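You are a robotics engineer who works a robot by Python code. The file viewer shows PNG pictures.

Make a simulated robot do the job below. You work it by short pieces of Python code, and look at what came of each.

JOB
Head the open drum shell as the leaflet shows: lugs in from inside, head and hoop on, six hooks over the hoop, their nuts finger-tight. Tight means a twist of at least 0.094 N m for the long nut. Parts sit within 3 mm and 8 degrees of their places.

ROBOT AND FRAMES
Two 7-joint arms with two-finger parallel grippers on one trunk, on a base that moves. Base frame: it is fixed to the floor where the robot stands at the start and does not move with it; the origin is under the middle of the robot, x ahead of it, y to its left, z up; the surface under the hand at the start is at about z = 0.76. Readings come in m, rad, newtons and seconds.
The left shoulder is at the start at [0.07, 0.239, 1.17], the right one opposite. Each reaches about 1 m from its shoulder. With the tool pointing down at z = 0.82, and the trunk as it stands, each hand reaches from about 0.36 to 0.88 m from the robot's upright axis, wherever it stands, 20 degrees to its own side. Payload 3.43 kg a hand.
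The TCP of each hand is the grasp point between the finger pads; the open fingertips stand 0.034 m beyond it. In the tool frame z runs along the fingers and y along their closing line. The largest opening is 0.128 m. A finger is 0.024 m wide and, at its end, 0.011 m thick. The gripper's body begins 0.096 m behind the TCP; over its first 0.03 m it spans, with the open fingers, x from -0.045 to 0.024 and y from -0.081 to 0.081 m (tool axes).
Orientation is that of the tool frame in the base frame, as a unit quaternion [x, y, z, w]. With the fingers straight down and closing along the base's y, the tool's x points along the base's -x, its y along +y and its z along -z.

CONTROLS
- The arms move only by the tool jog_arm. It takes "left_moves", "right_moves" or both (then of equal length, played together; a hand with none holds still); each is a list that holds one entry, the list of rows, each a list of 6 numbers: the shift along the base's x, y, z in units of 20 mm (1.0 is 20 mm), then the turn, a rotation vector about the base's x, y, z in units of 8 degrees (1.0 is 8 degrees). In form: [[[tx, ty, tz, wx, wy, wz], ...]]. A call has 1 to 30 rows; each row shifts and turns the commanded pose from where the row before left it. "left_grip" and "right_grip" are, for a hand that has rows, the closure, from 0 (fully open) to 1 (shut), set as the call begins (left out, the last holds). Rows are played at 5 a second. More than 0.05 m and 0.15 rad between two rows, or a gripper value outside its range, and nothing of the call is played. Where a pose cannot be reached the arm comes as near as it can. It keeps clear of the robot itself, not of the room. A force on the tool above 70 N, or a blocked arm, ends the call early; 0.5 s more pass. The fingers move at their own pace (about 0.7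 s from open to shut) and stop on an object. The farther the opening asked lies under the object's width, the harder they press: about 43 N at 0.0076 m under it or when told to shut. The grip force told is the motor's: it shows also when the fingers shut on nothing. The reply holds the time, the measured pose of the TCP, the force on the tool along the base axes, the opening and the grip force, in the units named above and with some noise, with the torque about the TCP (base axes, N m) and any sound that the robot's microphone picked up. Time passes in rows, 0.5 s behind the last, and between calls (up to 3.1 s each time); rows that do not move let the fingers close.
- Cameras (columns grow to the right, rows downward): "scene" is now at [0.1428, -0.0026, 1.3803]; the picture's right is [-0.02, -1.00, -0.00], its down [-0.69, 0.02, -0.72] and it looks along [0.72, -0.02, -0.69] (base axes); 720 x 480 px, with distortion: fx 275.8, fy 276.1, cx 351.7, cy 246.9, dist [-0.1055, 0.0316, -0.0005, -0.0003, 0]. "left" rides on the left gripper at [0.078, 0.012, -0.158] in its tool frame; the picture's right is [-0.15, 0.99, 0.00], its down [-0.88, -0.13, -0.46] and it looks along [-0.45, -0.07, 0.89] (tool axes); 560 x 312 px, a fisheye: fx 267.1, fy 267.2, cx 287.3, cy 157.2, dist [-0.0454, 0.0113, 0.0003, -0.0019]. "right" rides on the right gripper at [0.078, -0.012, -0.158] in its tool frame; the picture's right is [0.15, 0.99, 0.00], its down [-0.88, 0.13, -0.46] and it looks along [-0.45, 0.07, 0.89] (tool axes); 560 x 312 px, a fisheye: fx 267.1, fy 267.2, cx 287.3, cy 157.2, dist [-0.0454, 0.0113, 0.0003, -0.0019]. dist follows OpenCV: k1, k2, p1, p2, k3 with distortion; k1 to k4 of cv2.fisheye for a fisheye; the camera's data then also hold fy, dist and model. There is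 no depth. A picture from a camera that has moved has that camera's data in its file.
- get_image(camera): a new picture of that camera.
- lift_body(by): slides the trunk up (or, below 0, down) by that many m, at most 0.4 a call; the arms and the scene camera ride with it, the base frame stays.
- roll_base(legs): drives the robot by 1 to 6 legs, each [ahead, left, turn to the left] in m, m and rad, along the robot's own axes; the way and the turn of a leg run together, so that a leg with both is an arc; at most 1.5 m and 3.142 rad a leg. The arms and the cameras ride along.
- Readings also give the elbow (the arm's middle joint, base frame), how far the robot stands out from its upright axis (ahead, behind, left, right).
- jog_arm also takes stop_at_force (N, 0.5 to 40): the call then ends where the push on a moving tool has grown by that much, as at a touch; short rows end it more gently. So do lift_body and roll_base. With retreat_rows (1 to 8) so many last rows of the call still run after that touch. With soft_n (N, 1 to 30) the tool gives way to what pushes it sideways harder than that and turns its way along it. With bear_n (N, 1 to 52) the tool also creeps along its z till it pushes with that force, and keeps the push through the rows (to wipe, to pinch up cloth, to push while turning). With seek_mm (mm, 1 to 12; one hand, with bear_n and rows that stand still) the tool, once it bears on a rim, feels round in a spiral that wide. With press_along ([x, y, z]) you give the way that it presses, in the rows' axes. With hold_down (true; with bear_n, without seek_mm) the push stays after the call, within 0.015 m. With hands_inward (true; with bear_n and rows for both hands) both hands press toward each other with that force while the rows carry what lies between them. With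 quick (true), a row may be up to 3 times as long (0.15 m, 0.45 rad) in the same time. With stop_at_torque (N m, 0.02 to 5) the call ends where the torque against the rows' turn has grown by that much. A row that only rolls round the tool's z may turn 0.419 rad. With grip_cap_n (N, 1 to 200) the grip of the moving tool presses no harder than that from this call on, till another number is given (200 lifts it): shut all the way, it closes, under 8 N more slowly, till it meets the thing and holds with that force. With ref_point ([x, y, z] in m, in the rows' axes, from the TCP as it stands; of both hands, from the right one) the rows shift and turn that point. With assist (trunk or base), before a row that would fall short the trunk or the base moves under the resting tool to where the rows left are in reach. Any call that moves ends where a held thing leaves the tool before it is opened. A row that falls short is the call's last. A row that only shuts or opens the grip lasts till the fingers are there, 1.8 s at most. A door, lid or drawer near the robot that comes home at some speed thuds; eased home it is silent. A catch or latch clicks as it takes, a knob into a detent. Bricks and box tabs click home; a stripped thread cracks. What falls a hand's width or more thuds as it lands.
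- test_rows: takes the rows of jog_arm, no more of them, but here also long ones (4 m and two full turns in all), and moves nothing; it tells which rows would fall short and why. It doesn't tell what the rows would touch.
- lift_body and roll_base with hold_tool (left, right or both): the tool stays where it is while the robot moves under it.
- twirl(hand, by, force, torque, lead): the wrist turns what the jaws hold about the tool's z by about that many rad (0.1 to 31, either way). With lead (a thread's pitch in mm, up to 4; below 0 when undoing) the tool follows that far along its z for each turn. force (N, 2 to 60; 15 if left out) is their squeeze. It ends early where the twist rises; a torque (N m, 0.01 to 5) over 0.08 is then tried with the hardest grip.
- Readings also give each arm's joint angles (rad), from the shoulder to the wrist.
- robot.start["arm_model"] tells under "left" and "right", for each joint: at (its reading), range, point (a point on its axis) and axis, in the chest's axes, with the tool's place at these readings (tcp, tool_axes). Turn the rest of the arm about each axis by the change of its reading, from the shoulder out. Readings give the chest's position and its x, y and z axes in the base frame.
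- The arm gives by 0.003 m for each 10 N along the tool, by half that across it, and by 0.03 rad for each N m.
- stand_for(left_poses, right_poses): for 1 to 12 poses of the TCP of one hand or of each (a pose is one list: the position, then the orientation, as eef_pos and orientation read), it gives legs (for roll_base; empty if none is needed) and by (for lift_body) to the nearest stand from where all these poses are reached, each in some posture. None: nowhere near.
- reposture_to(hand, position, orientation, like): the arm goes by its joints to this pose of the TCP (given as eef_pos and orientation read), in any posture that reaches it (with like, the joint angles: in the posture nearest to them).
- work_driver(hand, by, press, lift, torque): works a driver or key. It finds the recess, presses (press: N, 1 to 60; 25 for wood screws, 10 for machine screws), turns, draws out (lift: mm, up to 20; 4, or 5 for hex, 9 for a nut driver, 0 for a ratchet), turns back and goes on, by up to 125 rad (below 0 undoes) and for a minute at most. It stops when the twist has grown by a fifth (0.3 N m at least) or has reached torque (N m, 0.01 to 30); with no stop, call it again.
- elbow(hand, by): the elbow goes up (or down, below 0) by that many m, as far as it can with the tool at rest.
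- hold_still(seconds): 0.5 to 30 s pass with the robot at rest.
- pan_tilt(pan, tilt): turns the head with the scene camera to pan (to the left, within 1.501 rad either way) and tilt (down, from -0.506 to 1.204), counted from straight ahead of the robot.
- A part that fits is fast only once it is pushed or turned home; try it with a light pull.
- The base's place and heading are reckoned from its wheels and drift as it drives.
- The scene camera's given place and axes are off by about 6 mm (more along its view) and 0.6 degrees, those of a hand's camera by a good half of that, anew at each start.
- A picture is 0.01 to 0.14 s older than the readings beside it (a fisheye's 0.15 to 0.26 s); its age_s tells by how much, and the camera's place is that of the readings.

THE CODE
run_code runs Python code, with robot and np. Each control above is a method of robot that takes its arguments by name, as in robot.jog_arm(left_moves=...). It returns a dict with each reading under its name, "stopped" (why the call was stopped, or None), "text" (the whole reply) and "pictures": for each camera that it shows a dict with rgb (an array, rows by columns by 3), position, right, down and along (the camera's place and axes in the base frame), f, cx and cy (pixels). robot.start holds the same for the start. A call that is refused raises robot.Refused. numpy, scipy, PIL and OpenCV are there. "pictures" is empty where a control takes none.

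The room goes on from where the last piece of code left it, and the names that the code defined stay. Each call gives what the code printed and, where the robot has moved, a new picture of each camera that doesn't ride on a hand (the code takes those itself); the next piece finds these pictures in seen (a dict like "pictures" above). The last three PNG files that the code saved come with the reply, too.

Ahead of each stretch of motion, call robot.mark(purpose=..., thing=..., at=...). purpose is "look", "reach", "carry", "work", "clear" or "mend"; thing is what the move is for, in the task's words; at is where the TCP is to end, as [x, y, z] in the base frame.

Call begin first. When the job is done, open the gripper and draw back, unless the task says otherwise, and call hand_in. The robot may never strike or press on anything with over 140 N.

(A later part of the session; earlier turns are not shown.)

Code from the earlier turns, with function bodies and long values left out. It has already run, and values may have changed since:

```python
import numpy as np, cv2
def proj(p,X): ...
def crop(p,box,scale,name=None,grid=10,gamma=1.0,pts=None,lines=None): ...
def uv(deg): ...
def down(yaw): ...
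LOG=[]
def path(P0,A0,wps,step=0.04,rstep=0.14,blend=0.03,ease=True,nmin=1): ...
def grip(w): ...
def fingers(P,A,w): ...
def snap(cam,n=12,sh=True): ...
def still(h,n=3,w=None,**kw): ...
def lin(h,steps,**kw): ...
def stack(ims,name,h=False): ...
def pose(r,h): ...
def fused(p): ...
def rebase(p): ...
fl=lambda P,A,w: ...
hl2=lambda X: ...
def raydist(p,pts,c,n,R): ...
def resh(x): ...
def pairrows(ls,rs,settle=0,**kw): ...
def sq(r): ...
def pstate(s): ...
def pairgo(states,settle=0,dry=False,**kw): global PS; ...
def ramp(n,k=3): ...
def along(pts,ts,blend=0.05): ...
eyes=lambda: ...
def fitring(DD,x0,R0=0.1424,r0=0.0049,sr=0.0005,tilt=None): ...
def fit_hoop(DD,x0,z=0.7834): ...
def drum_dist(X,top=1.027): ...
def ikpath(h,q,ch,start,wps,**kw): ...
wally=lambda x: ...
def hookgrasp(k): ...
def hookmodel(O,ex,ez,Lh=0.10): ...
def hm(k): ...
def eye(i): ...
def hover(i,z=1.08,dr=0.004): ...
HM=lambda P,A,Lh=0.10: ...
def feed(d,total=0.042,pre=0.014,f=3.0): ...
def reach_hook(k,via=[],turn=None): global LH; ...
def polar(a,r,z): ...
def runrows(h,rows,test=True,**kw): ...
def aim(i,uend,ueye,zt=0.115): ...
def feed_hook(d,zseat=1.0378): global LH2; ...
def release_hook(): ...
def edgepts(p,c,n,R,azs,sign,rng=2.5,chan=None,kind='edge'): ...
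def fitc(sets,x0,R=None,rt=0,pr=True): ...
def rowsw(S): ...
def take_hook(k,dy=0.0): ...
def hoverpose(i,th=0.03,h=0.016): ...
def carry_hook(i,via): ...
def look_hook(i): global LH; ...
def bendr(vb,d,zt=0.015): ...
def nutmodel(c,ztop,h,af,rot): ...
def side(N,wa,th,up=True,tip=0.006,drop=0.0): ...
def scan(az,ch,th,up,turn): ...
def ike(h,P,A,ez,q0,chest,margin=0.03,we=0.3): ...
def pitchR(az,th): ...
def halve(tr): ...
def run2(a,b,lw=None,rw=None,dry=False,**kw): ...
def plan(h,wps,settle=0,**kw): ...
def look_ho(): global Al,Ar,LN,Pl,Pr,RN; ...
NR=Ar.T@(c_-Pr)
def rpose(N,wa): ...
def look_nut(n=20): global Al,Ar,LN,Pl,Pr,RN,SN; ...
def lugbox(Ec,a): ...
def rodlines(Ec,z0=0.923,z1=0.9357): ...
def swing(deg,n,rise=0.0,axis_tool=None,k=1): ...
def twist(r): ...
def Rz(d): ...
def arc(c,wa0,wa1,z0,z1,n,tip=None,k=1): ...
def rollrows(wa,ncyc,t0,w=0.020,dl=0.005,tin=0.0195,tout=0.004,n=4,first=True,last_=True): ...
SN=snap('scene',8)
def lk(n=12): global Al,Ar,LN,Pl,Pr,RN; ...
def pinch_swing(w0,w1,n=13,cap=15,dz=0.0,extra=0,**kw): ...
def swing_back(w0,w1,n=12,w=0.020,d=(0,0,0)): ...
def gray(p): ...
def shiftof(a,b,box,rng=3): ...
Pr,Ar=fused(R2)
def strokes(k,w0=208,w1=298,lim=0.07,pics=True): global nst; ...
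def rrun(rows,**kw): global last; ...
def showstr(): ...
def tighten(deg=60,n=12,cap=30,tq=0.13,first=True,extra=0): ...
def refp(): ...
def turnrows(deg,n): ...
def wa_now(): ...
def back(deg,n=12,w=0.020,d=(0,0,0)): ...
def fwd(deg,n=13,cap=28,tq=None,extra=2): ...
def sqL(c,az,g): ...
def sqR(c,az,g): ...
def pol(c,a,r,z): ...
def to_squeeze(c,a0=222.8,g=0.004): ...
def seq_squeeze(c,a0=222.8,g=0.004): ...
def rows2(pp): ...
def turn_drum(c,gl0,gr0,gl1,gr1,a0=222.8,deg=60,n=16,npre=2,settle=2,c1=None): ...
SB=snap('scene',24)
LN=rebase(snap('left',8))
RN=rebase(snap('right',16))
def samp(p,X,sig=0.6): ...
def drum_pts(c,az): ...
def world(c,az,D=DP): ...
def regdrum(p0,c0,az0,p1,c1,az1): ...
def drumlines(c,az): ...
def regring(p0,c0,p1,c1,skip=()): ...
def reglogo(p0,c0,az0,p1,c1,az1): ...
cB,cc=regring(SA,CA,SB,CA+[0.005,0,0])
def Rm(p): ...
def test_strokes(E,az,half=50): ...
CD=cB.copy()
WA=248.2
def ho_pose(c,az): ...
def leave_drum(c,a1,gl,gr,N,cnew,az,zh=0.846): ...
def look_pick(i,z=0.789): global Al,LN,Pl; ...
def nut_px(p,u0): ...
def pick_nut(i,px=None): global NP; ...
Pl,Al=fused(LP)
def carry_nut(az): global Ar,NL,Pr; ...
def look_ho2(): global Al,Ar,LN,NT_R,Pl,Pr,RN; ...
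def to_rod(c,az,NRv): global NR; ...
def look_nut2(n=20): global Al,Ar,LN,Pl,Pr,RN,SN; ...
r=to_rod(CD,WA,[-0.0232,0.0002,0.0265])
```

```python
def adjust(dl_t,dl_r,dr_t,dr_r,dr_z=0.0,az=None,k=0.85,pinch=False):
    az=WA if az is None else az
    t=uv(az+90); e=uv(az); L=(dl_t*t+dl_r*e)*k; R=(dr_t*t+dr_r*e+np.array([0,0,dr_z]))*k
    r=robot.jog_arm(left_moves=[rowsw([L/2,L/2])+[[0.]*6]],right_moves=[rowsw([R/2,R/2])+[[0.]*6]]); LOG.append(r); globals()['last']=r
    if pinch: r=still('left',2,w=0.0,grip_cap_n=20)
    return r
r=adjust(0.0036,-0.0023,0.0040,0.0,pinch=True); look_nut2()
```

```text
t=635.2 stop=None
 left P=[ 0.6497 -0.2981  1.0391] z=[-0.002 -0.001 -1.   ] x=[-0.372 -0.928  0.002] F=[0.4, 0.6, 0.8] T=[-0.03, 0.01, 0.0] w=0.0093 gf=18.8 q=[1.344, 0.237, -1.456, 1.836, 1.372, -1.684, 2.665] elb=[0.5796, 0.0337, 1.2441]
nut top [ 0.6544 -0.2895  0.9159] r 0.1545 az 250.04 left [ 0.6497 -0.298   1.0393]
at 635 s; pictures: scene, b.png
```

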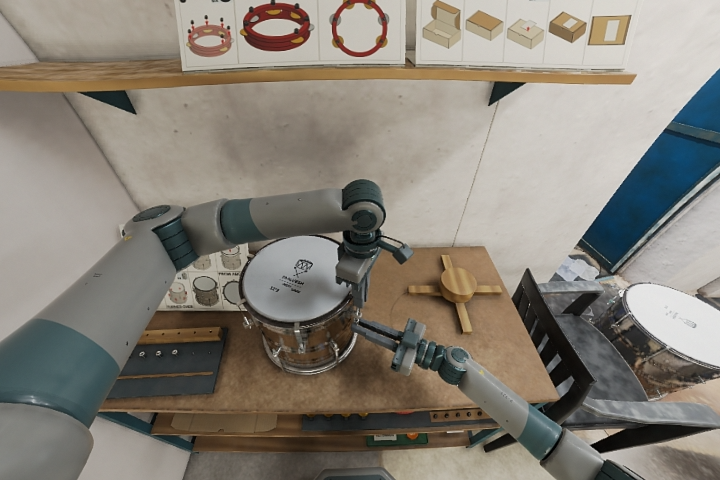

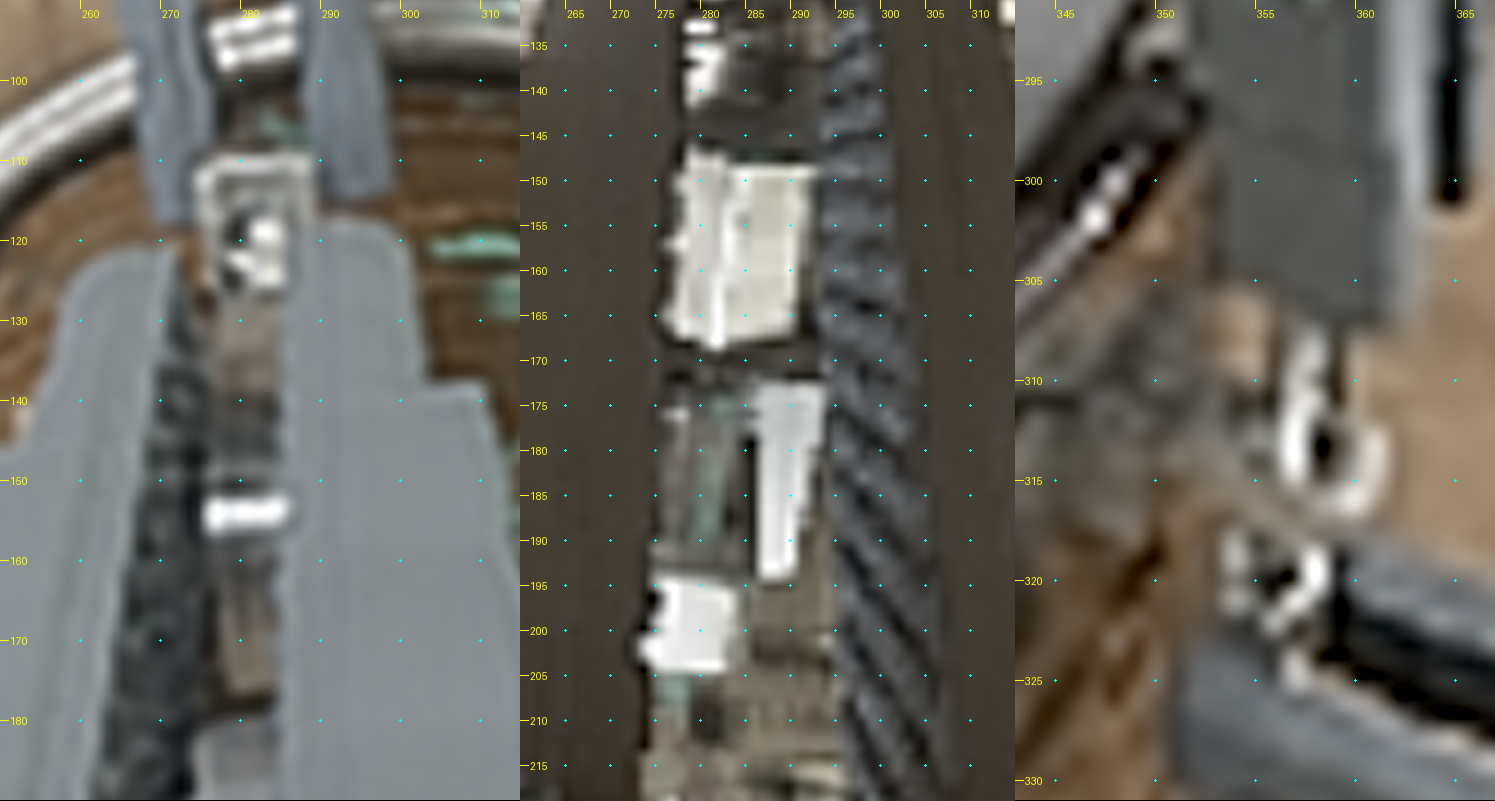

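```python
def raise_nut(d0=(0,0,0),n=14):
    robot.mark(purpose='carry',thing='long nut',at=[float(v) for v in pose(last,'right')[0]+[0,0,0.017]])
    steps=[np.array(d0)+[0,0,0.002],[0,0,0.002]]+[[0,0,0.00125]]*n
    return rrun(rowsw(steps),stop_at_force=3)
r=raise_nut(0.0005*uv(WA)); look_nut2(12)
```

```text
t=639.0 wa 248.1 nut [ 0.6552 -0.2912  0.9339] w 0.0122 gf 24 twist 0.035 F [-0.2, -1.0, 0.3] leftF [0.6, -0.2, 0.8] leftTz -0.02 q6 0.40 stopped in row 16 (right hand): the force on the tool changed by as much as was asked; the commanded pose now lies on the row's line, as far along as the tool got {'stopped in row 16 (right hand)': "the force on the tool changed by as much as was asked; the commanded pose now lies on the row's line, as far along as the tool got"}
nut top [ 0.6552 -0.2908  0.9338] r 0.1555 az 250.47 left [ 0.6509 -0.2992  1.0409]
at 639 s; pictures: scene, b.png
```

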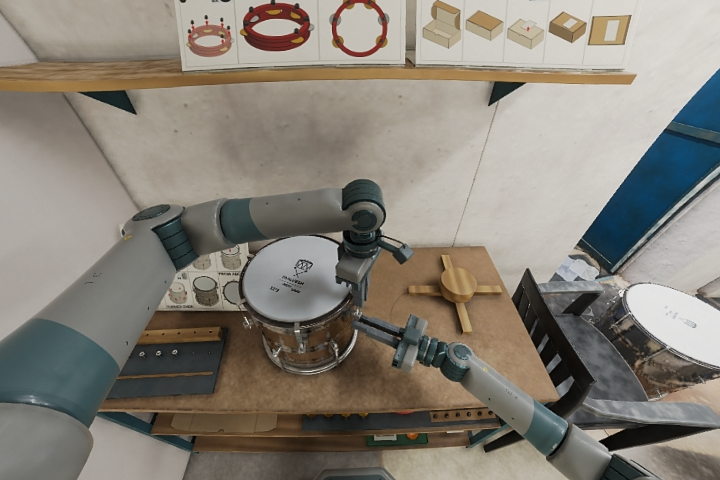

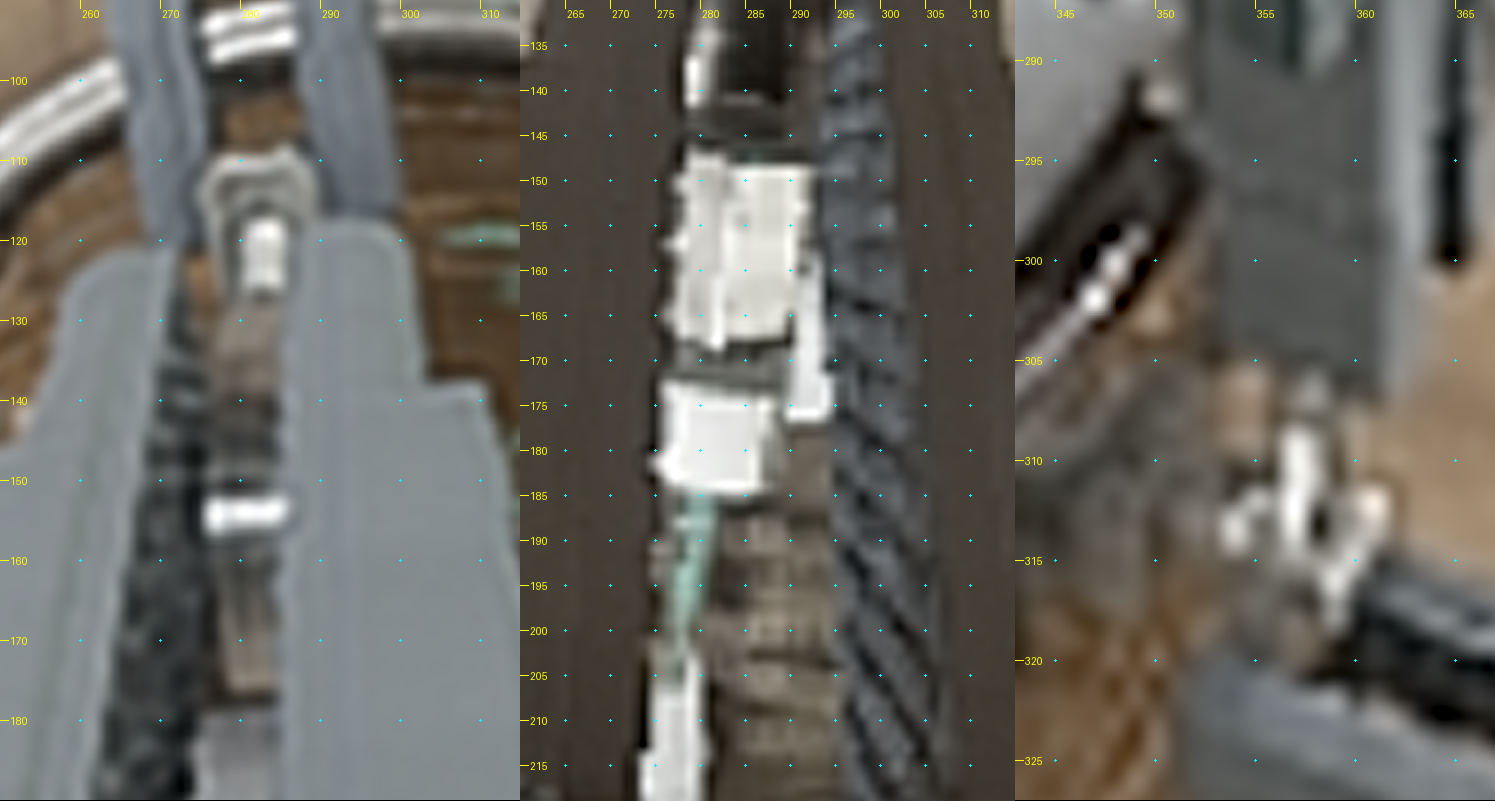

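```python
def refp(): return [float(v) for v in pose(last,'right')[1][:,2]*(NR[2]-0.0015)]
def catch_thread(dleft,deg=50):
    robot.mark(purpose='work',thing='long nut',at=[float(v) for v in rpose(pose(last,'right')[0]+pose(last,'right')[1]@NR,WA+deg)[0]])
    r=lin('left',[dleft,[0,0,0],[0,0,0]])
    r=rrun(turnrows(deg,9)+[[0.]*6]*2,ref_point=refp())
    return r
r=catch_thread([-0.0004,0.0008,-0.0018])
f0=r['right_mean force'][2]
r=rrun(rowsw([[0,0,-0.001],[0,0,-0.001]])+[[0.]*6]*3); print('pull',r['right_mean force'][2]-f0)
R298=[rebase(snap('right',12))]; R208=[]; nst=0; lk()
```

```text
t=639.7 stop=None
 left P=[ 0.6499 -0.2996  1.0407] z=[ 0.008 -0.004 -1.   ] x=[-0.372 -0.928  0.001] F=[2.3, -2.5, 2.5] T=[-0.14, -0.18, 0.01] w=0.0093 gf=18.4 q=[1.342, 0.243, -1.456, 1.847, 1.361, -1.681, 2.669] elb=[0.5798, 0.0337, 1.2448]
t=641.9 wa 297.7 nut [ 0.655  -0.292   0.9339] w 0.0122 gf 24 twist 0.000 F [-1.89, -0.45, -0.15] leftF [1.76, -0.24, 3.17] leftTz 0.01 q6 1.48  
t=643.0 wa 298.0 nut [ 0.6547 -0.292   0.9335] w 0.0122 gf 24 twist -0.042 F [-1.67, -0.24, 1.55] leftF [2.21, 0.44, 2.01] leftTz -0.02 q6 1.48  
pull 1.7
at 643 s; pictures: scene, b.png
```

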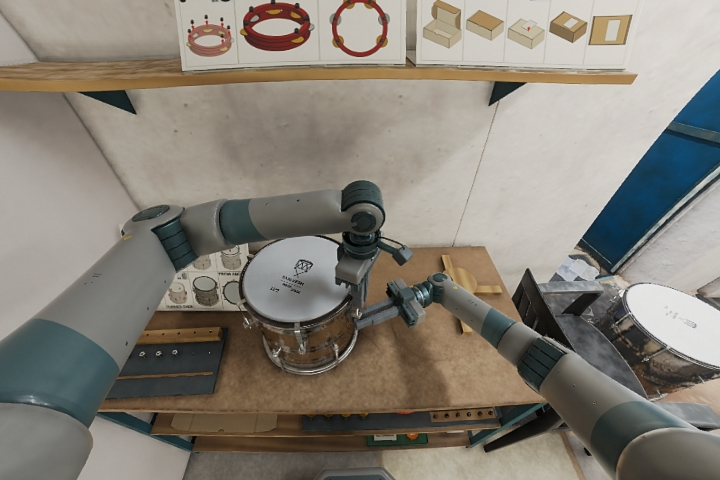

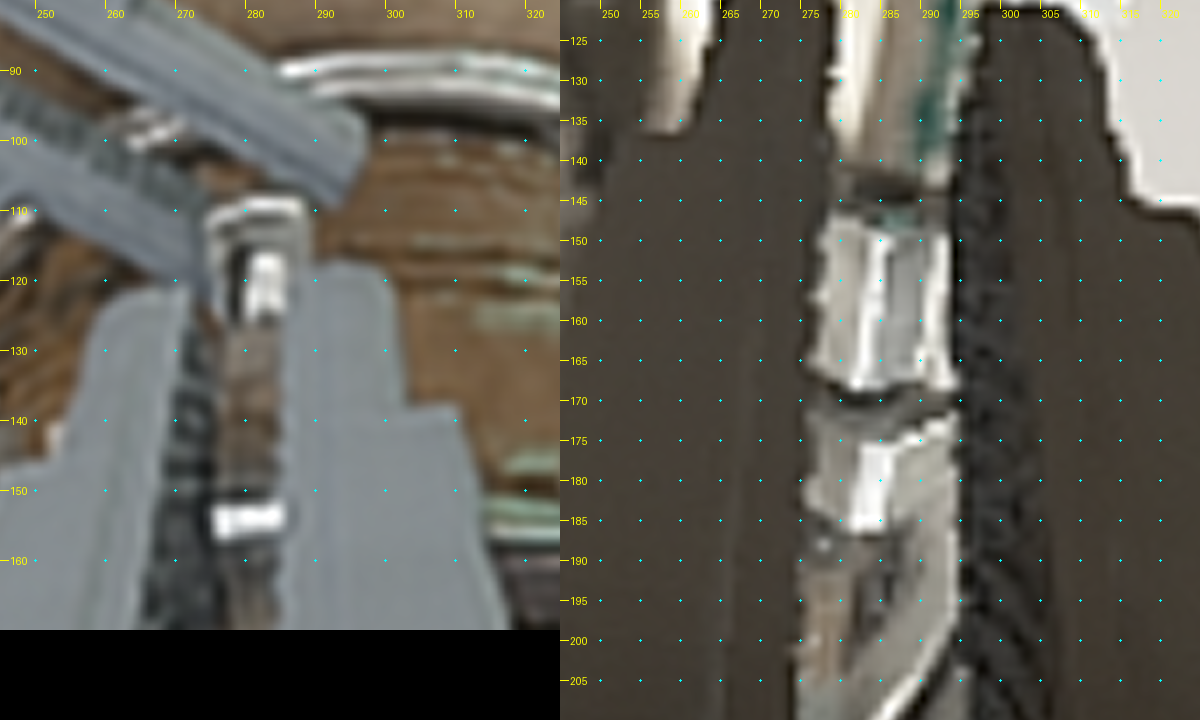

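```python
print(Pr+Ar@NR, Pl)
r=rrun(rowsw([[0,0,-0.0012]])+[[0.]*6]*3)
R298.append(rebase(snap('right',12))); print(fused(R298[-1])[0]+Ar@NR)
print('nut top',shiftof(R298[0],R298[1],(279,160,293,170)),'lug',shiftof(R298[0],R298[1],(279,173,294,190)))
```

```text
[ 0.6551 -0.2914  0.9335] [ 0.6494 -0.2958  1.0387]
t=643.9 wa 297.9 nut [ 0.6553 -0.2912  0.9328] w 0.0122 gf 24 twist 0.004 F [-1.68, 1.02, 5.09] leftF [2.73, 0.49, 1.79] leftTz -0.01 q6 1.48  
[ 0.6552 -0.291   0.9327]
nut top (0.987, np.float64(-0.1), np.float64(0.0)) lug (0.974, np.float64(-0.2), np.float64(0.0))
at 644 s; pictures: scene
```

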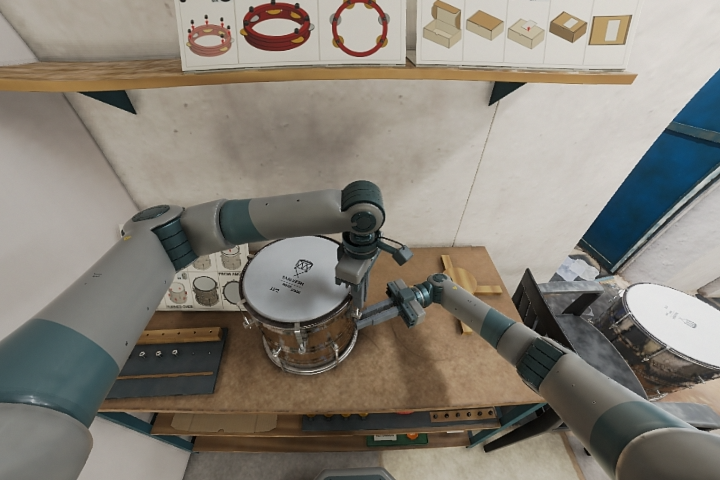

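```python
def runup(k,d0=(0,0,0),first_back=100,lim=0.07,cap=24):
    global nst
    for i in range(k):
        r=back(first_back if i==0 else 100,n=14,w=0.0195,d=d0 if i==0 else (0,0,0))
        if r['stopped'] or np.linalg.norm(r['right_ft_force'])>4.5: print('odd'); return r
        R208.append(rebase(snap('right',6)))
        r=fwd(100,n=14,cap=cap,extra=2); nst+=1; R298.append(rebase(snap('right',6)))
        if r['stopped'] or twist(r)<-lim or np.linalg.norm(r['right_mean force'])>5: print('halt'); return r
    return r
def showstr():
    stack([crop(p,(265,130,310,195),6,grid=5,gamma=0.7) for p in R298[-5:]],'b.png',h=True)
    stack([crop(p,(262,130,307,195),6,grid=5,gamma=0.7) for p in R208[-5:]],'a.png',h=True); print('strokes',nst)
r=runup(3,d0=(-0.0005,0,0.0064),first_back=98); showstr()
```

```text
t=648.5 wa 200.3 nut [ 0.6548 -0.2897  0.9386] w 0.0192 gf 0 twist -0.002 F [0.3, 0.6, -0.3] leftF [-0.2, -0.7, 1.5] leftTz -0.01 q6 -0.25  
t=652.5 wa 299.9 nut [ 0.655  -0.2914  0.9376] w 0.0136 gf 23 twist -0.061 F [-3.06, -0.83, 0.15] leftF [2.62, -0.91, 2.49] leftTz -0.02 q6 1.50  
t=656.2 wa 199.9 nut [ 0.6552 -0.2901  0.9366] w 0.0198 gf 0 twist 0.013 F [0.3, 0.0, -1.0] leftF [1.1, -1.1, 1.7] leftTz 0.02 q6 -0.20  
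t=660.1 wa 300.1 nut [ 0.6555 -0.2927  0.9384] w 0.0125 gf 24 twist -0.045 F [-4.4, 0.33, 1.53] leftF [3.31, -1.43, 1.64] leftTz 0.01 q6 1.50  
t=664.4 wa 200.0 nut [ 0.6541 -0.2905  0.9383] w 0.0202 gf 0 twist -0.034 F [-0.4, 0.4, 0.0] leftF [-0.4, -0.3, 2.2] leftTz 0.00 q6 -0.19  
t=668.2 wa 300.0 nut [ 0.6545 -0.2925  0.9383] w 0.0123 gf 23 twist -0.050 F [-3.05, -0.07, 0.01] leftF [2.55, -0.45, 1.2] leftTz -0.01 q6 1.49  
strokes 3
at 668 s; pictures: scene, b.png, a.png
```

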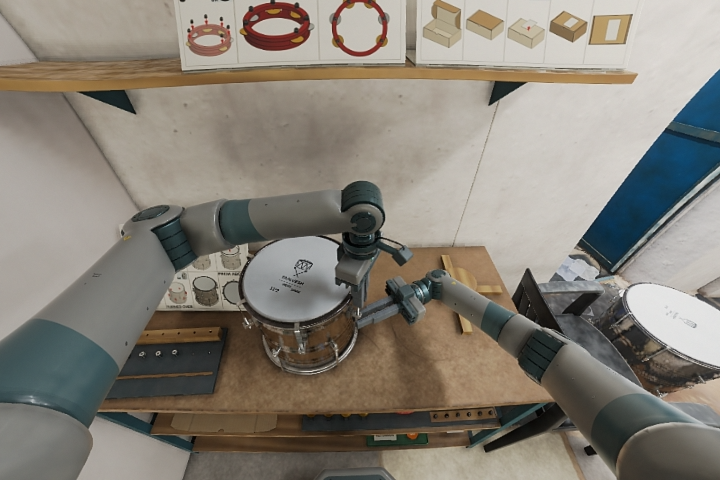

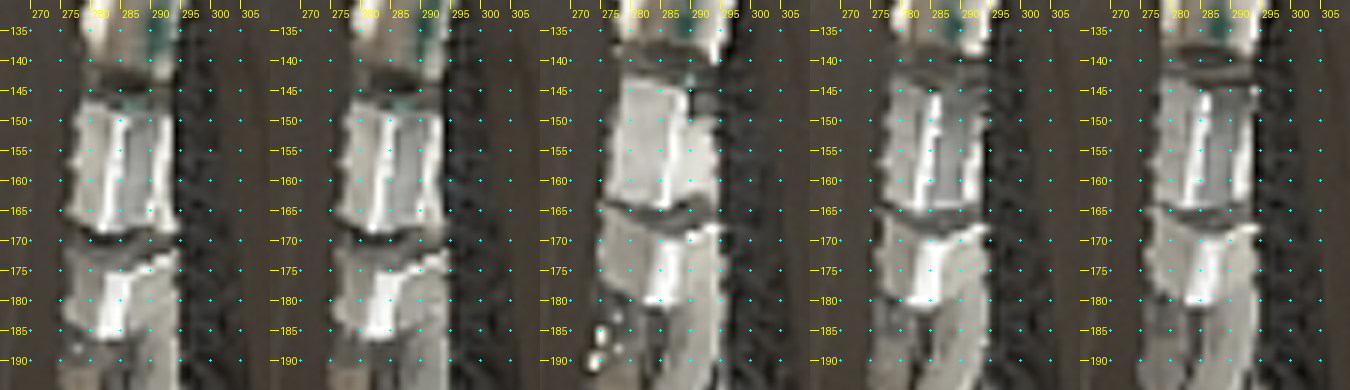

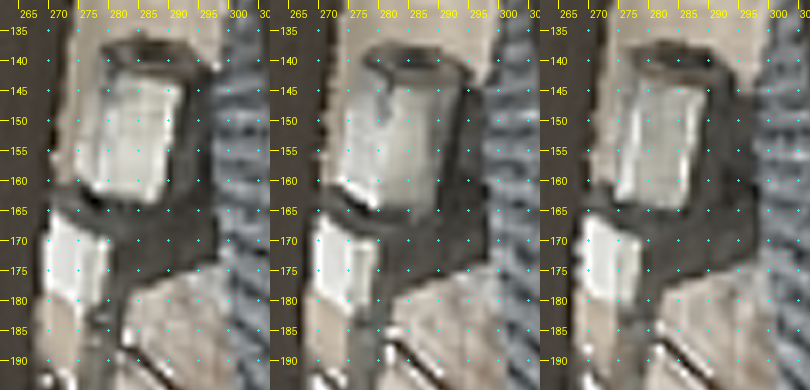

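```python
def centre_fix(r,deg,az,gain=0.6,kk=3000.):
    F=np.array(r.get('right_mean force',r['right_ft_force']))[:2]+0.8*uv(az)[:2]
    if np.linalg.norm(F)<1.5: return np.zeros(3)
    w1=wa_now(); z1=-uv(w1)[:2]; z0=-uv(w1-deg)[:2]
    e=np.linalg.solve(np.eye(2)-np.outer(z1,z0),F/kk)*gain
    n=np.linalg.norm(e); e=e*min(1,0.0012/n)
    return np.r_[e,0]
def runup(k,az,lim=0.075,cap=24,dz=0.0,first_back=100):
    global nst
    for i in range(k):
        d=centre_fix(last,100,az)+[0,0,dz if i==0 else 0]
        r=back(first_back if i==0 else 100,n=14,w=0.0195,d=d)
        if r['stopped'] or np.linalg.norm(r['right_ft_force'])>4.5: print('odd'); return r
        R208.append(rebase(snap('right',6)))
        r=fwd(100,n=14,cap=cap,extra=2); nst+=1; R298.append(rebase(snap('right',6)))
        tw=0.6*twist(r)-0.4*r['left_ft_torque'][2]
        if r['stopped'] or twist(r)<-0.1 or tw<-lim or np.linalg.norm(r['right_mean force'])>6: print('halt'); return r
    return r
r=runup(7,250); showstr()
```

```text
t=672.0 wa 200.0 nut [ 0.6563 -0.29    0.9378] w 0.0193 gf 0 twist -0.014 F [-0.4, 0.0, 0.3] leftF [-0.3, -1.9, 0.8] leftTz -0.01 q6 -0.15  
t=675.9 wa 299.8 nut [ 0.6554 -0.2915  0.9365] w 0.0122 gf 24 twist -0.039 F [-2.07, -0.88, 0.23] leftF [1.75, 0.51, 0.16] leftTz -0.01 q6 1.48  
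t=679.6 wa 200.0 nut [ 0.6562 -0.2917  0.9374] w 0.0196 gf 0 twist -0.017 F [-0.2, -0.2, 0.7] leftF [0.2, -0.2, 0.2] leftTz -0.01 q6 -0.14  
t=683.6 wa 299.9 nut [ 0.655  -0.2925  0.9382] w 0.0123 gf 26 twist -0.025 F [-2.76, 0.57, 2.66] leftF [3.21, -1.06, -0.06] leftTz -0.06 q6 1.47  
t=688.3 wa 200.1 nut [ 0.6561 -0.2909  0.9374] w 0.0201 gf 0 twist 0.063 F [-1.0, -0.5, 0.2] leftF [-0.1, -0.2, 1.2] leftTz 0.01 q6 -0.11  
t=692.4 wa 299.9 nut [ 0.6547 -0.2921  0.9366] w 0.0123 gf 23 twist -0.041 F [-2.79, 0.22, 0.23] leftF [2.79, -0.56, 0.15] leftTz 0.01 q6 1.46  
t=696.2 wa 199.9 nut [ 0.6565 -0.2919  0.9371] w 0.0194 gf 0 twist 0.016 F [0.7, -0.8, 0.1] leftF [0.0, 0.3, -0.7] leftTz 0.02 q6 -0.10  
t=700.0 wa 300.1 nut [ 0.6556 -0.294   0.9377] w 0.0123 gf 25 twist -0.056 F [-3.54, -0.36, 0.6] leftF [2.92, -0.07, 0.48] leftTz -0.04 q6 1.46  
t=703.9 wa 200.2 nut [ 0.6566 -0.293   0.9366] w 0.0194 gf 1 twist 0.010 F [0.3, 0.5, -0.5] leftF [-0.4, 0.4, 0.0] leftTz 0.00 q6 -0.09  
t=707.6 wa 300.0 nut [ 0.6549 -0.2931  0.9374] w 0.0124 gf 23 twist -0.070 F [-2.5, -0.21, 0.7] leftF [2.3, -0.46, 0.27] leftTz -0.03 q6 1.46  
t=711.5 wa 200.2 nut [ 0.6546 -0.2932  0.9381] w 0.0192 gf 1 twist 0.026 F [-0.2, 0.1, -1.1] leftF [-0.7, -0.5, 0.1] leftTz 0.02 q6 -0.09  
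t=715.2 wa 299.9 nut [ 0.6549 -0.2928  0.9381] w 0.0137 gf 23 twist -0.022 F [-3.28, -0.55, 0.0] leftF [2.94, 0.12, 0.08] leftTz 0.00 q6 1.45  
t=719.1 wa 200.2 nut [ 0.6562 -0.2939  0.9376] w 0.0199 gf 1 twist 0.019 F [-0.4, 1.5, 0.4] leftF [0.5, -1.8, 0.2] leftTz 0.02 q6 -0.09  
t=723.1 wa 299.9 nut [ 0.6549 -0.2933  0.9377] w 0.0124 gf 23 twist -0.066 F [-2.01, 2.19, 0.73] leftF [3.23, -0.99, 0.06] leftTz 0.02 q6 1.45  
strokes 10
at 723 s; pictures: scene, b.png, a.png
```

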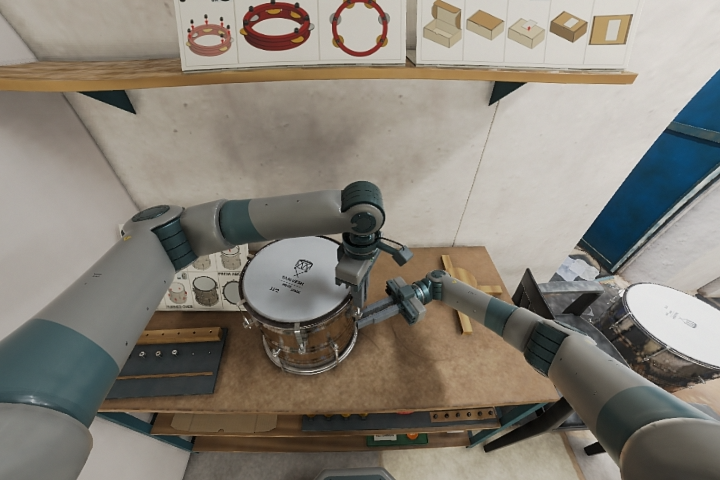

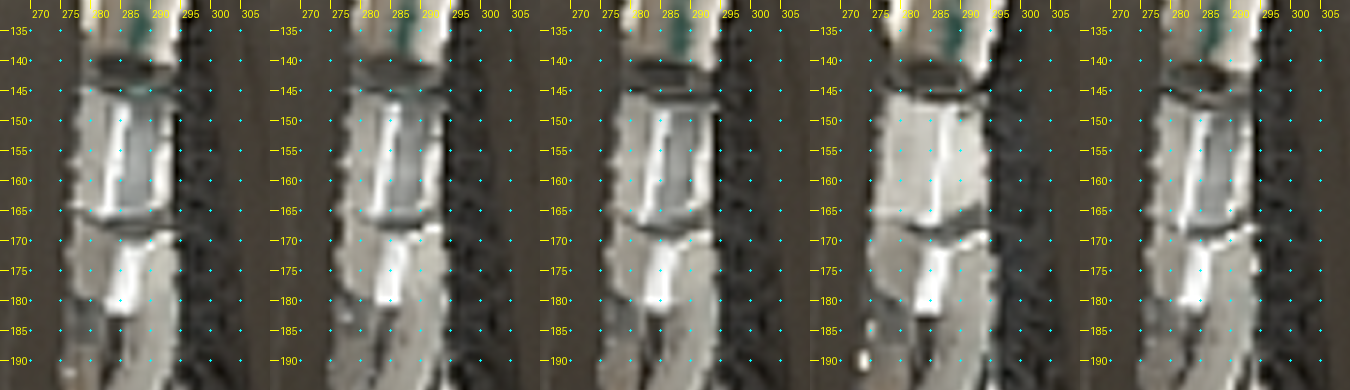

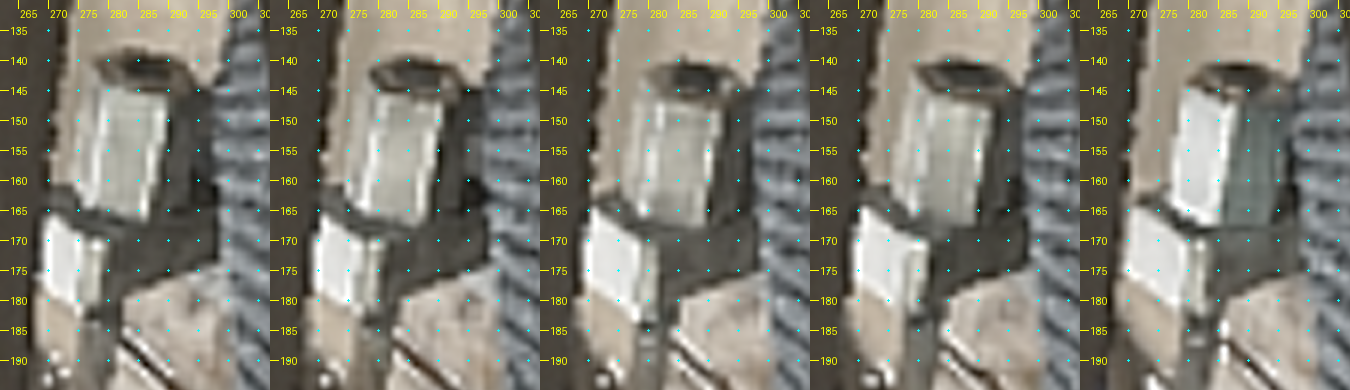

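```python
L1=LN; S1=SN
L3=rebase(snap('left',20)); S3=snap('scene',16)
def leftcheck(L1,L3):
    print('lug',shiftof(L1,L3,(274,106,290,116),rng=5),'hoop L',shiftof(L1,L3,(200,175,230,200)),'hoop R',shiftof(L1,L3,(340,160,400,200)),'hook',shiftof(L1,L3,(274,146,286,162)),'bottom hoop',shiftof(L1,L3,(300,85,330,100)),'left moved',fused(L3)[0]-fused(L1)[0])
leftcheck(L1,L3)
print(regring(SB,cB,S1,cB,skip=[(225,330)]),regring(SB,cB,S3,cB,skip=[(225,330)]))
print([np.round(fused(p)[0]+fused(p)[1]@NR,4) for p in R208]); print([np.round(fused(p)[0]+fused(p)[1]@NR,4) for p in R298])
stack([crop(L1,(255,85,310,185),7,grid=10,gamma=0.7),crop(L3,(255,85,310,185),7,grid=10,gamma=0.7)],'b.png',h=True)
```

```text
lug (0.766, np.float64(0.9), np.float64(-0.9)) hoop L (0.972, np.float64(0.4), np.float64(0.7)) hoop R (0.982, np.float64(0.9), np.float64(0.6)) hook (0.985, np.float64(0.1), np.float64(0.2)) bottom hoop (0.992, np.float64(1.5), np.float64(0.0)) left moved [ 0.0009 -0.0001 -0.0001]
(array([ 0.7084, -0.1441,  0.    ]), np.float64(0.9718056979179631)) (array([ 0.7079, -0.1443,  0.    ]), np.float64(0.9616511874162831))
[array([ 0.6582, -0.2826,  0.9379]), array([ 0.6586, -0.2825,  0.9375]), array([ 0.6583, -0.283 ,  0.9374]), array([ 0.6589, -0.2829,  0.9377]), array([ 0.659 , -0.2835,  0.9377]), array([ 0.6586, -0.2833,  0.9374]), array([ 0.659 , -0.2836,  0.9374]), array([ 0.659 , -0.2839,  0.9372]), array([ 0.6584, -0.2844,  0.9376]), array([ 0.6588, -0.285 ,  0.9378])]
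[array([ 0.6552, -0.2921,  0.9356]), array([ 0.655 , -0.2922,  0.9353]), array([ 0.6551, -0.2922,  0.9374]), array([ 0.6552, -0.2928,  0.9382]), array([ 0.6549, -0.2928,  0.9381]), array([ 0.6553, -0.2924,  0.9374]), array([ 0.6552, -0.2925,  0.9378]), array([ 0.6549, -0.2927,  0.9375]), array([ 0.655 , -0.2932,  0.9378]), array([ 0.655 , -0.2933,  0.9378]), array([ 0.6551, -0.2927,  0.9376]), array([ 0.6547, -0.2933,  0.9379])]
at 723 s; pictures: b.png
```

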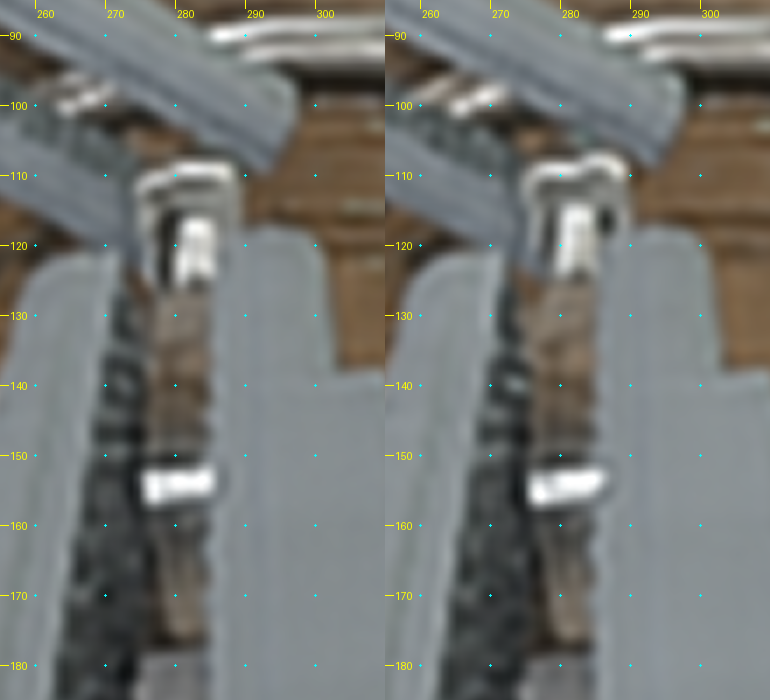

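```python
WC=300.0  # commanded wrist azimuth
def arcrows(w0,w1,n,d=(0,0,0)):
    pp=arc(np.zeros(3),w0,w1,0,0,n,tip=0.034-NR[2]); t=np.r_[0,ramp(n,1)]
    return rows2([(P+np.array(d)*s,A) for (P,A),s in zip(pp,t)])
def back(deg,n=14,w=0.0195,d=(0,0,0)):
    global WC
    r=rrun([[0.]*6]+arcrows(WC,WC-deg,n,d),right_grip=grip(w)); WC-=deg; return r
def fwd(deg,n=14,cap=24,tq=None,extra=2):
    global WC
    kw=dict(stop_at_torque=tq) if tq else {}
    r=rrun([[0.]*6]+arcrows(WC,WC+deg,n)+[[0.]*6]*extra,right_grip=1.0,grip_cap_n=cap,**kw)
    WC=wa_now() if r['stopped'] else WC+deg
    return r
def runup(k,az,lim=0.075,cap=24,d0=None,first_back=100):
    global nst
    for i in range(k):
        d=np.array(d0) if (i==0 and d0 is not None) else centre_fix(last,100,az,gain=0.5)
        r=back(first_back if i==0 else 100,d=d)
        if r['stopped'] or np.linalg.norm(r['right_ft_force'])>4.5: print('odd'); return r
        R208.append(rebase(snap('right',6)))
        r=fwd(100,cap=cap); nst+=1; R298.append(rebase(snap('right',6)))
        tw=0.6*twist(r)-0.4*r['left_ft_torque'][2]
        if r['stopped'] or twist(r)<-0.1 or tw<-lim or np.linalg.norm(r['right_mean force'])>6: print('halt'); return r
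    return r
r=runup(4,250,d0=(-0.0013,0.0014,0)); showstr()
```

```text
t=726.8 wa 200.2 nut [ 0.6542 -0.2924  0.9372] w 0.0192 gf 0 twist 0.002 F [-0.3, 0.6, -1.4] leftF [0.7, 0.0, 0.6] leftTz 0.03 q6 -0.09  
t=730.7 wa 299.7 nut [ 0.6533 -0.2943  0.9365] w 0.0126 gf 25 twist -0.033 F [-1.21, 0.35, 0.09] leftF [2.24, -0.03, 0.25] leftTz -0.02 q6 1.44  
t=734.5 wa 200.3 nut [ 0.6547 -0.2932  0.9387] w 0.0193 gf 0 twist 0.013 F [0.3, -0.4, -1.1] leftF [1.3, 0.9, -0.3] leftTz 0.01 q6 -0.07  
t=738.5 wa 299.7 nut [ 0.6551 -0.2932  0.9374] w 0.0124 gf 25 twist -0.089 F [-0.48, 0.88, 0.73] leftF [2.09, -0.9, 0.22] leftTz 0.03 q6 1.42  
t=742.3 wa 200.2 nut [ 0.6541 -0.2945  0.9381] w 0.0192 gf 0 twist -0.018 F [0.7, 0.2, 0.6] leftF [2.1, 0.0, 0.4] leftTz -0.01 q6 -0.08  
t=746.5 wa 300.1 nut [ 0.6565 -0.2928  0.9375] w 0.0122 gf 24 twist 0.020 F [-0.51, 0.14, 2.83] leftF [2.31, -1.58, 0.23] leftTz 0.00 q6 1.43  
t=750.9 wa 200.3 nut [ 0.6543 -0.2926  0.9359] w 0.0195 gf 0 twist -0.019 F [0.1, 0.4, 0.8] leftF [1.1, -0.5, -0.2] leftTz 0.00 q6 -0.07  
t=754.7 wa 299.7 nut [ 0.654  -0.2924  0.9378] w 0.0135 gf 24 twist -0.082 F [-0.73, 1.11, 0.01] leftF [1.54, -1.24, 0.16] leftTz 0.06 q6 1.41  
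strokes 14
at 755 s; pictures: scene, b.png, a.png
```

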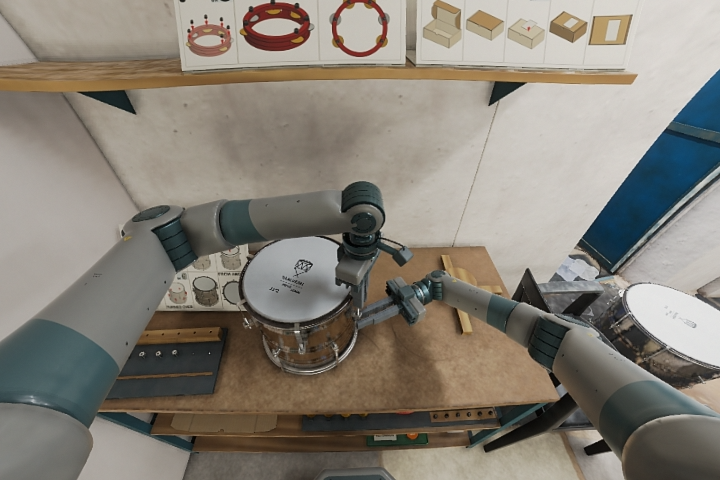

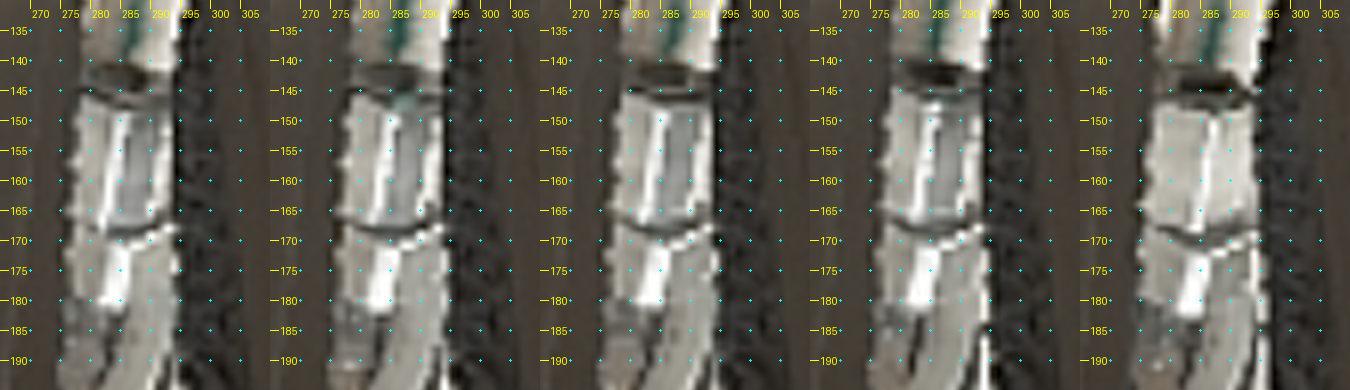

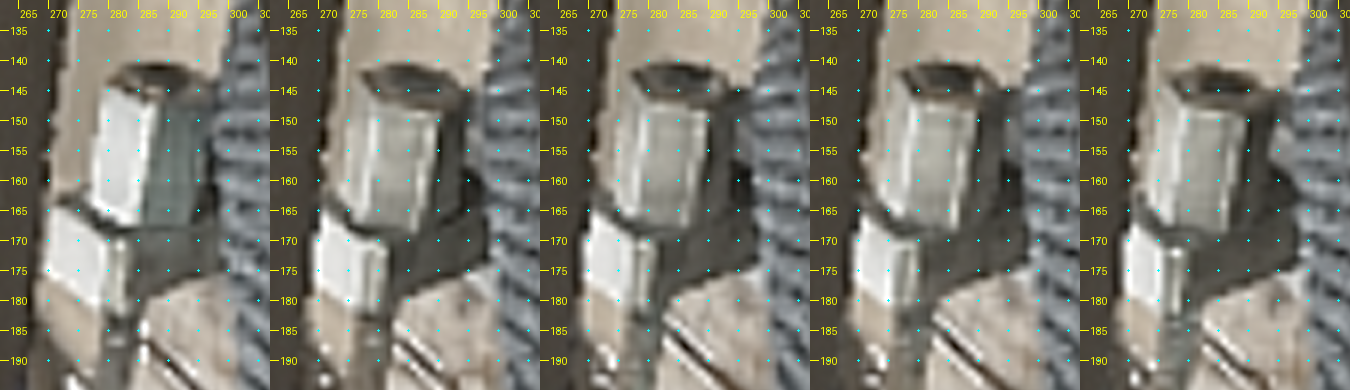

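```python
print([LOG[i]['right_elbow'] for i in (-2,-1)])
def final_stroke(deg_back,deg,cap=32,d=None,az=250):
    global nst
    r=back(deg_back,n=max(6,int(deg_back/7.2)+1),d=centre_fix(last,100,az,gain=0.4) if d is None else d)
    r=fwd(deg,n=max(7,int(deg/6)+1),cap=cap,tq=0.27,extra=2); nst+=1; R298.append(rebase(snap('right',8)))
    print('   twist right %.3f, left Tz %.2f'%(twist(r),r['left_ft_torque'][2]), r['right_ft_torque'],r['right_ft_force'],[k for k in r if 'sound' in k or 'heard' in k]); return r
r=final_stroke(80,80)
if twist(r)>-0.14 and not r['stopped'] and r['right_gripper_width']<0.013: r=final_stroke(60,60)
showstr()
```

```text
[[0.099, -0.5186, 0.9271], [0.5269, -0.6905, 1.0646]]
t=758.0 wa 220.3 nut [ 0.6544 -0.2938  0.9365] w 0.0195 gf 0 twist 0.012 F [-0.1, -0.7, 0.1] leftF [2.5, 0.5, 0.4] leftTz -0.01 q6 -0.08  
t=761.8 wa 300.0 nut [ 0.6544 -0.2939  0.9383] w 0.0122 gf 26 twist -0.051 F [-0.2, 0.98, 2.42] leftF [1.44, -1.5, -0.11] leftTz 0.02 q6 1.42  
   twist right -0.051, left Tz 0.02 [0.07, -0.03, -0.06] [1.3, 2.7, 2.8] []
t=764.6 wa 240.2 nut [ 0.6554 -0.2928  0.9364] w 0.0189 gf 0 twist 0.009 F [0.5, 0.2, -0.2] leftF [1.4, 0.0, 0.4] leftTz -0.04 q6 0.14  
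t=767.8 wa 299.9 nut [ 0.6553 -0.2948  0.9364] w 0.0123 gf 26 twist -0.061 F [1.66, 0.84, 1.37] leftF [1.0, -2.02, -0.29] leftTz 0.03 q6 1.41  
   twist right -0.061, left Tz 0.03 [0.09, 0.02, -0.11] [1.6, 0.5, 1.9] []
strokes 16
at 768 s; pictures: scene, b.png, a.png
```

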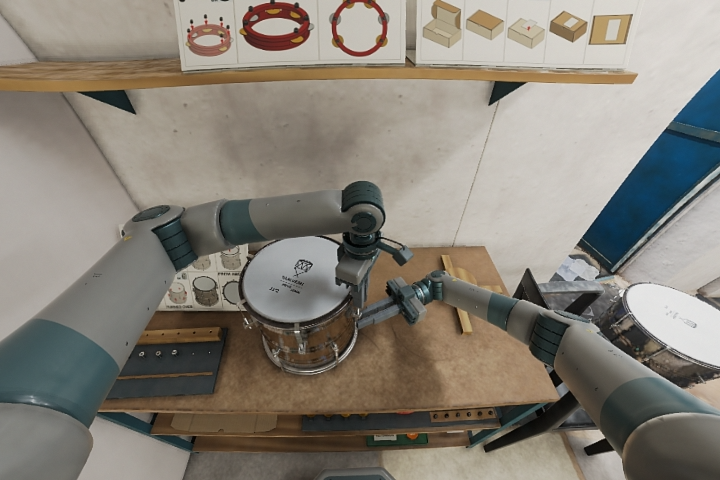

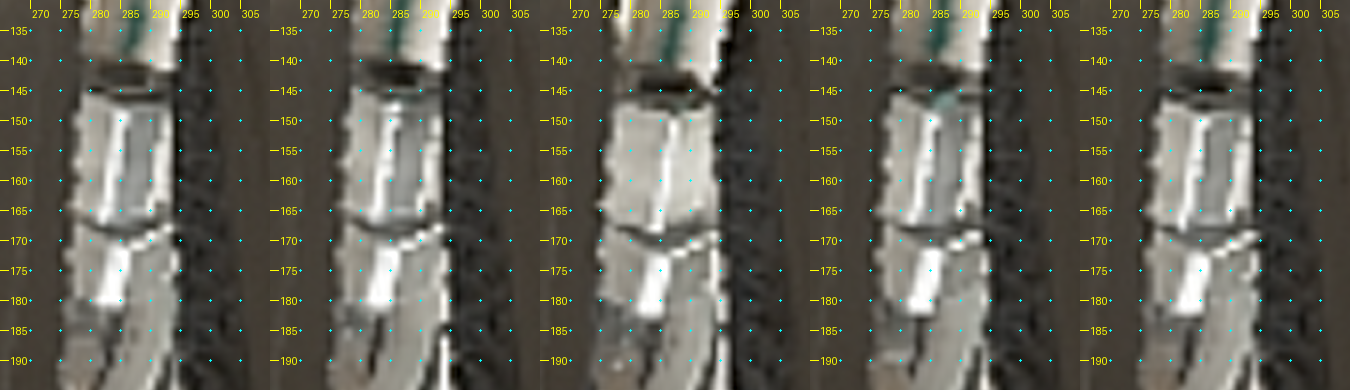

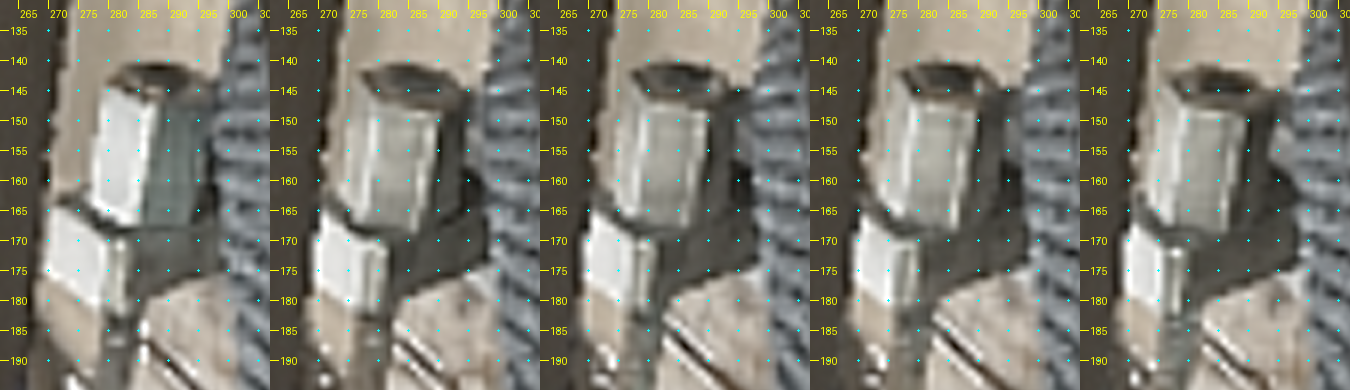

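```python
def finish(k=4,az=250):
    for i in range(k):
        r=final_stroke(60,60,az=az)
        if twist(r)<-0.135 or r['stopped'] or r['right_gripper_width']>0.0129: break
    return r
r=finish(3); showstr()
```

```text
t=770.6 wa 240.2 nut [ 0.6567 -0.2933  0.9386] w 0.0193 gf 0 twist 0.010 F [0.1, 0.2, 0.4] leftF [0.4, 0.0, 1.2] leftTz -0.02 q6 0.14  
t=773.7 wa 299.6 nut [ 0.6553 -0.2949  0.9386] w 0.0123 gf 26 twist -0.116 F [2.24, 0.23, 3.52] leftF [2.18, -1.86, 0.01] leftTz 0.04 q6 1.41  
   twist right -0.116, left Tz 0.04 [0.21, 0.0, -0.17] [3.5, 0.7, 3.7] []
t=777.4 wa 240.2 nut [ 0.6551 -0.2936  0.937 ] w 0.0195 gf 0 twist -0.072 F [-0.4, 0.2, 0.8] leftF [1.9, -1.5, 4.1] leftTz -0.03 q6 0.15  
t=780.5 wa 300.0 nut [ 0.6561 -0.2956  0.9379] w 0.0137 gf 28 twist -0.130 F [0.37, -2.09, 0.15] leftF [2.51, -1.57, 0.02] leftTz 0.06 q6 1.41  
   twist right -0.130, left Tz 0.06 [-0.03, -0.04, -0.11] [1.1, -2.3, 0.3] []
strokes 18
at 781 s; pictures: scene, b.png, a.png
```

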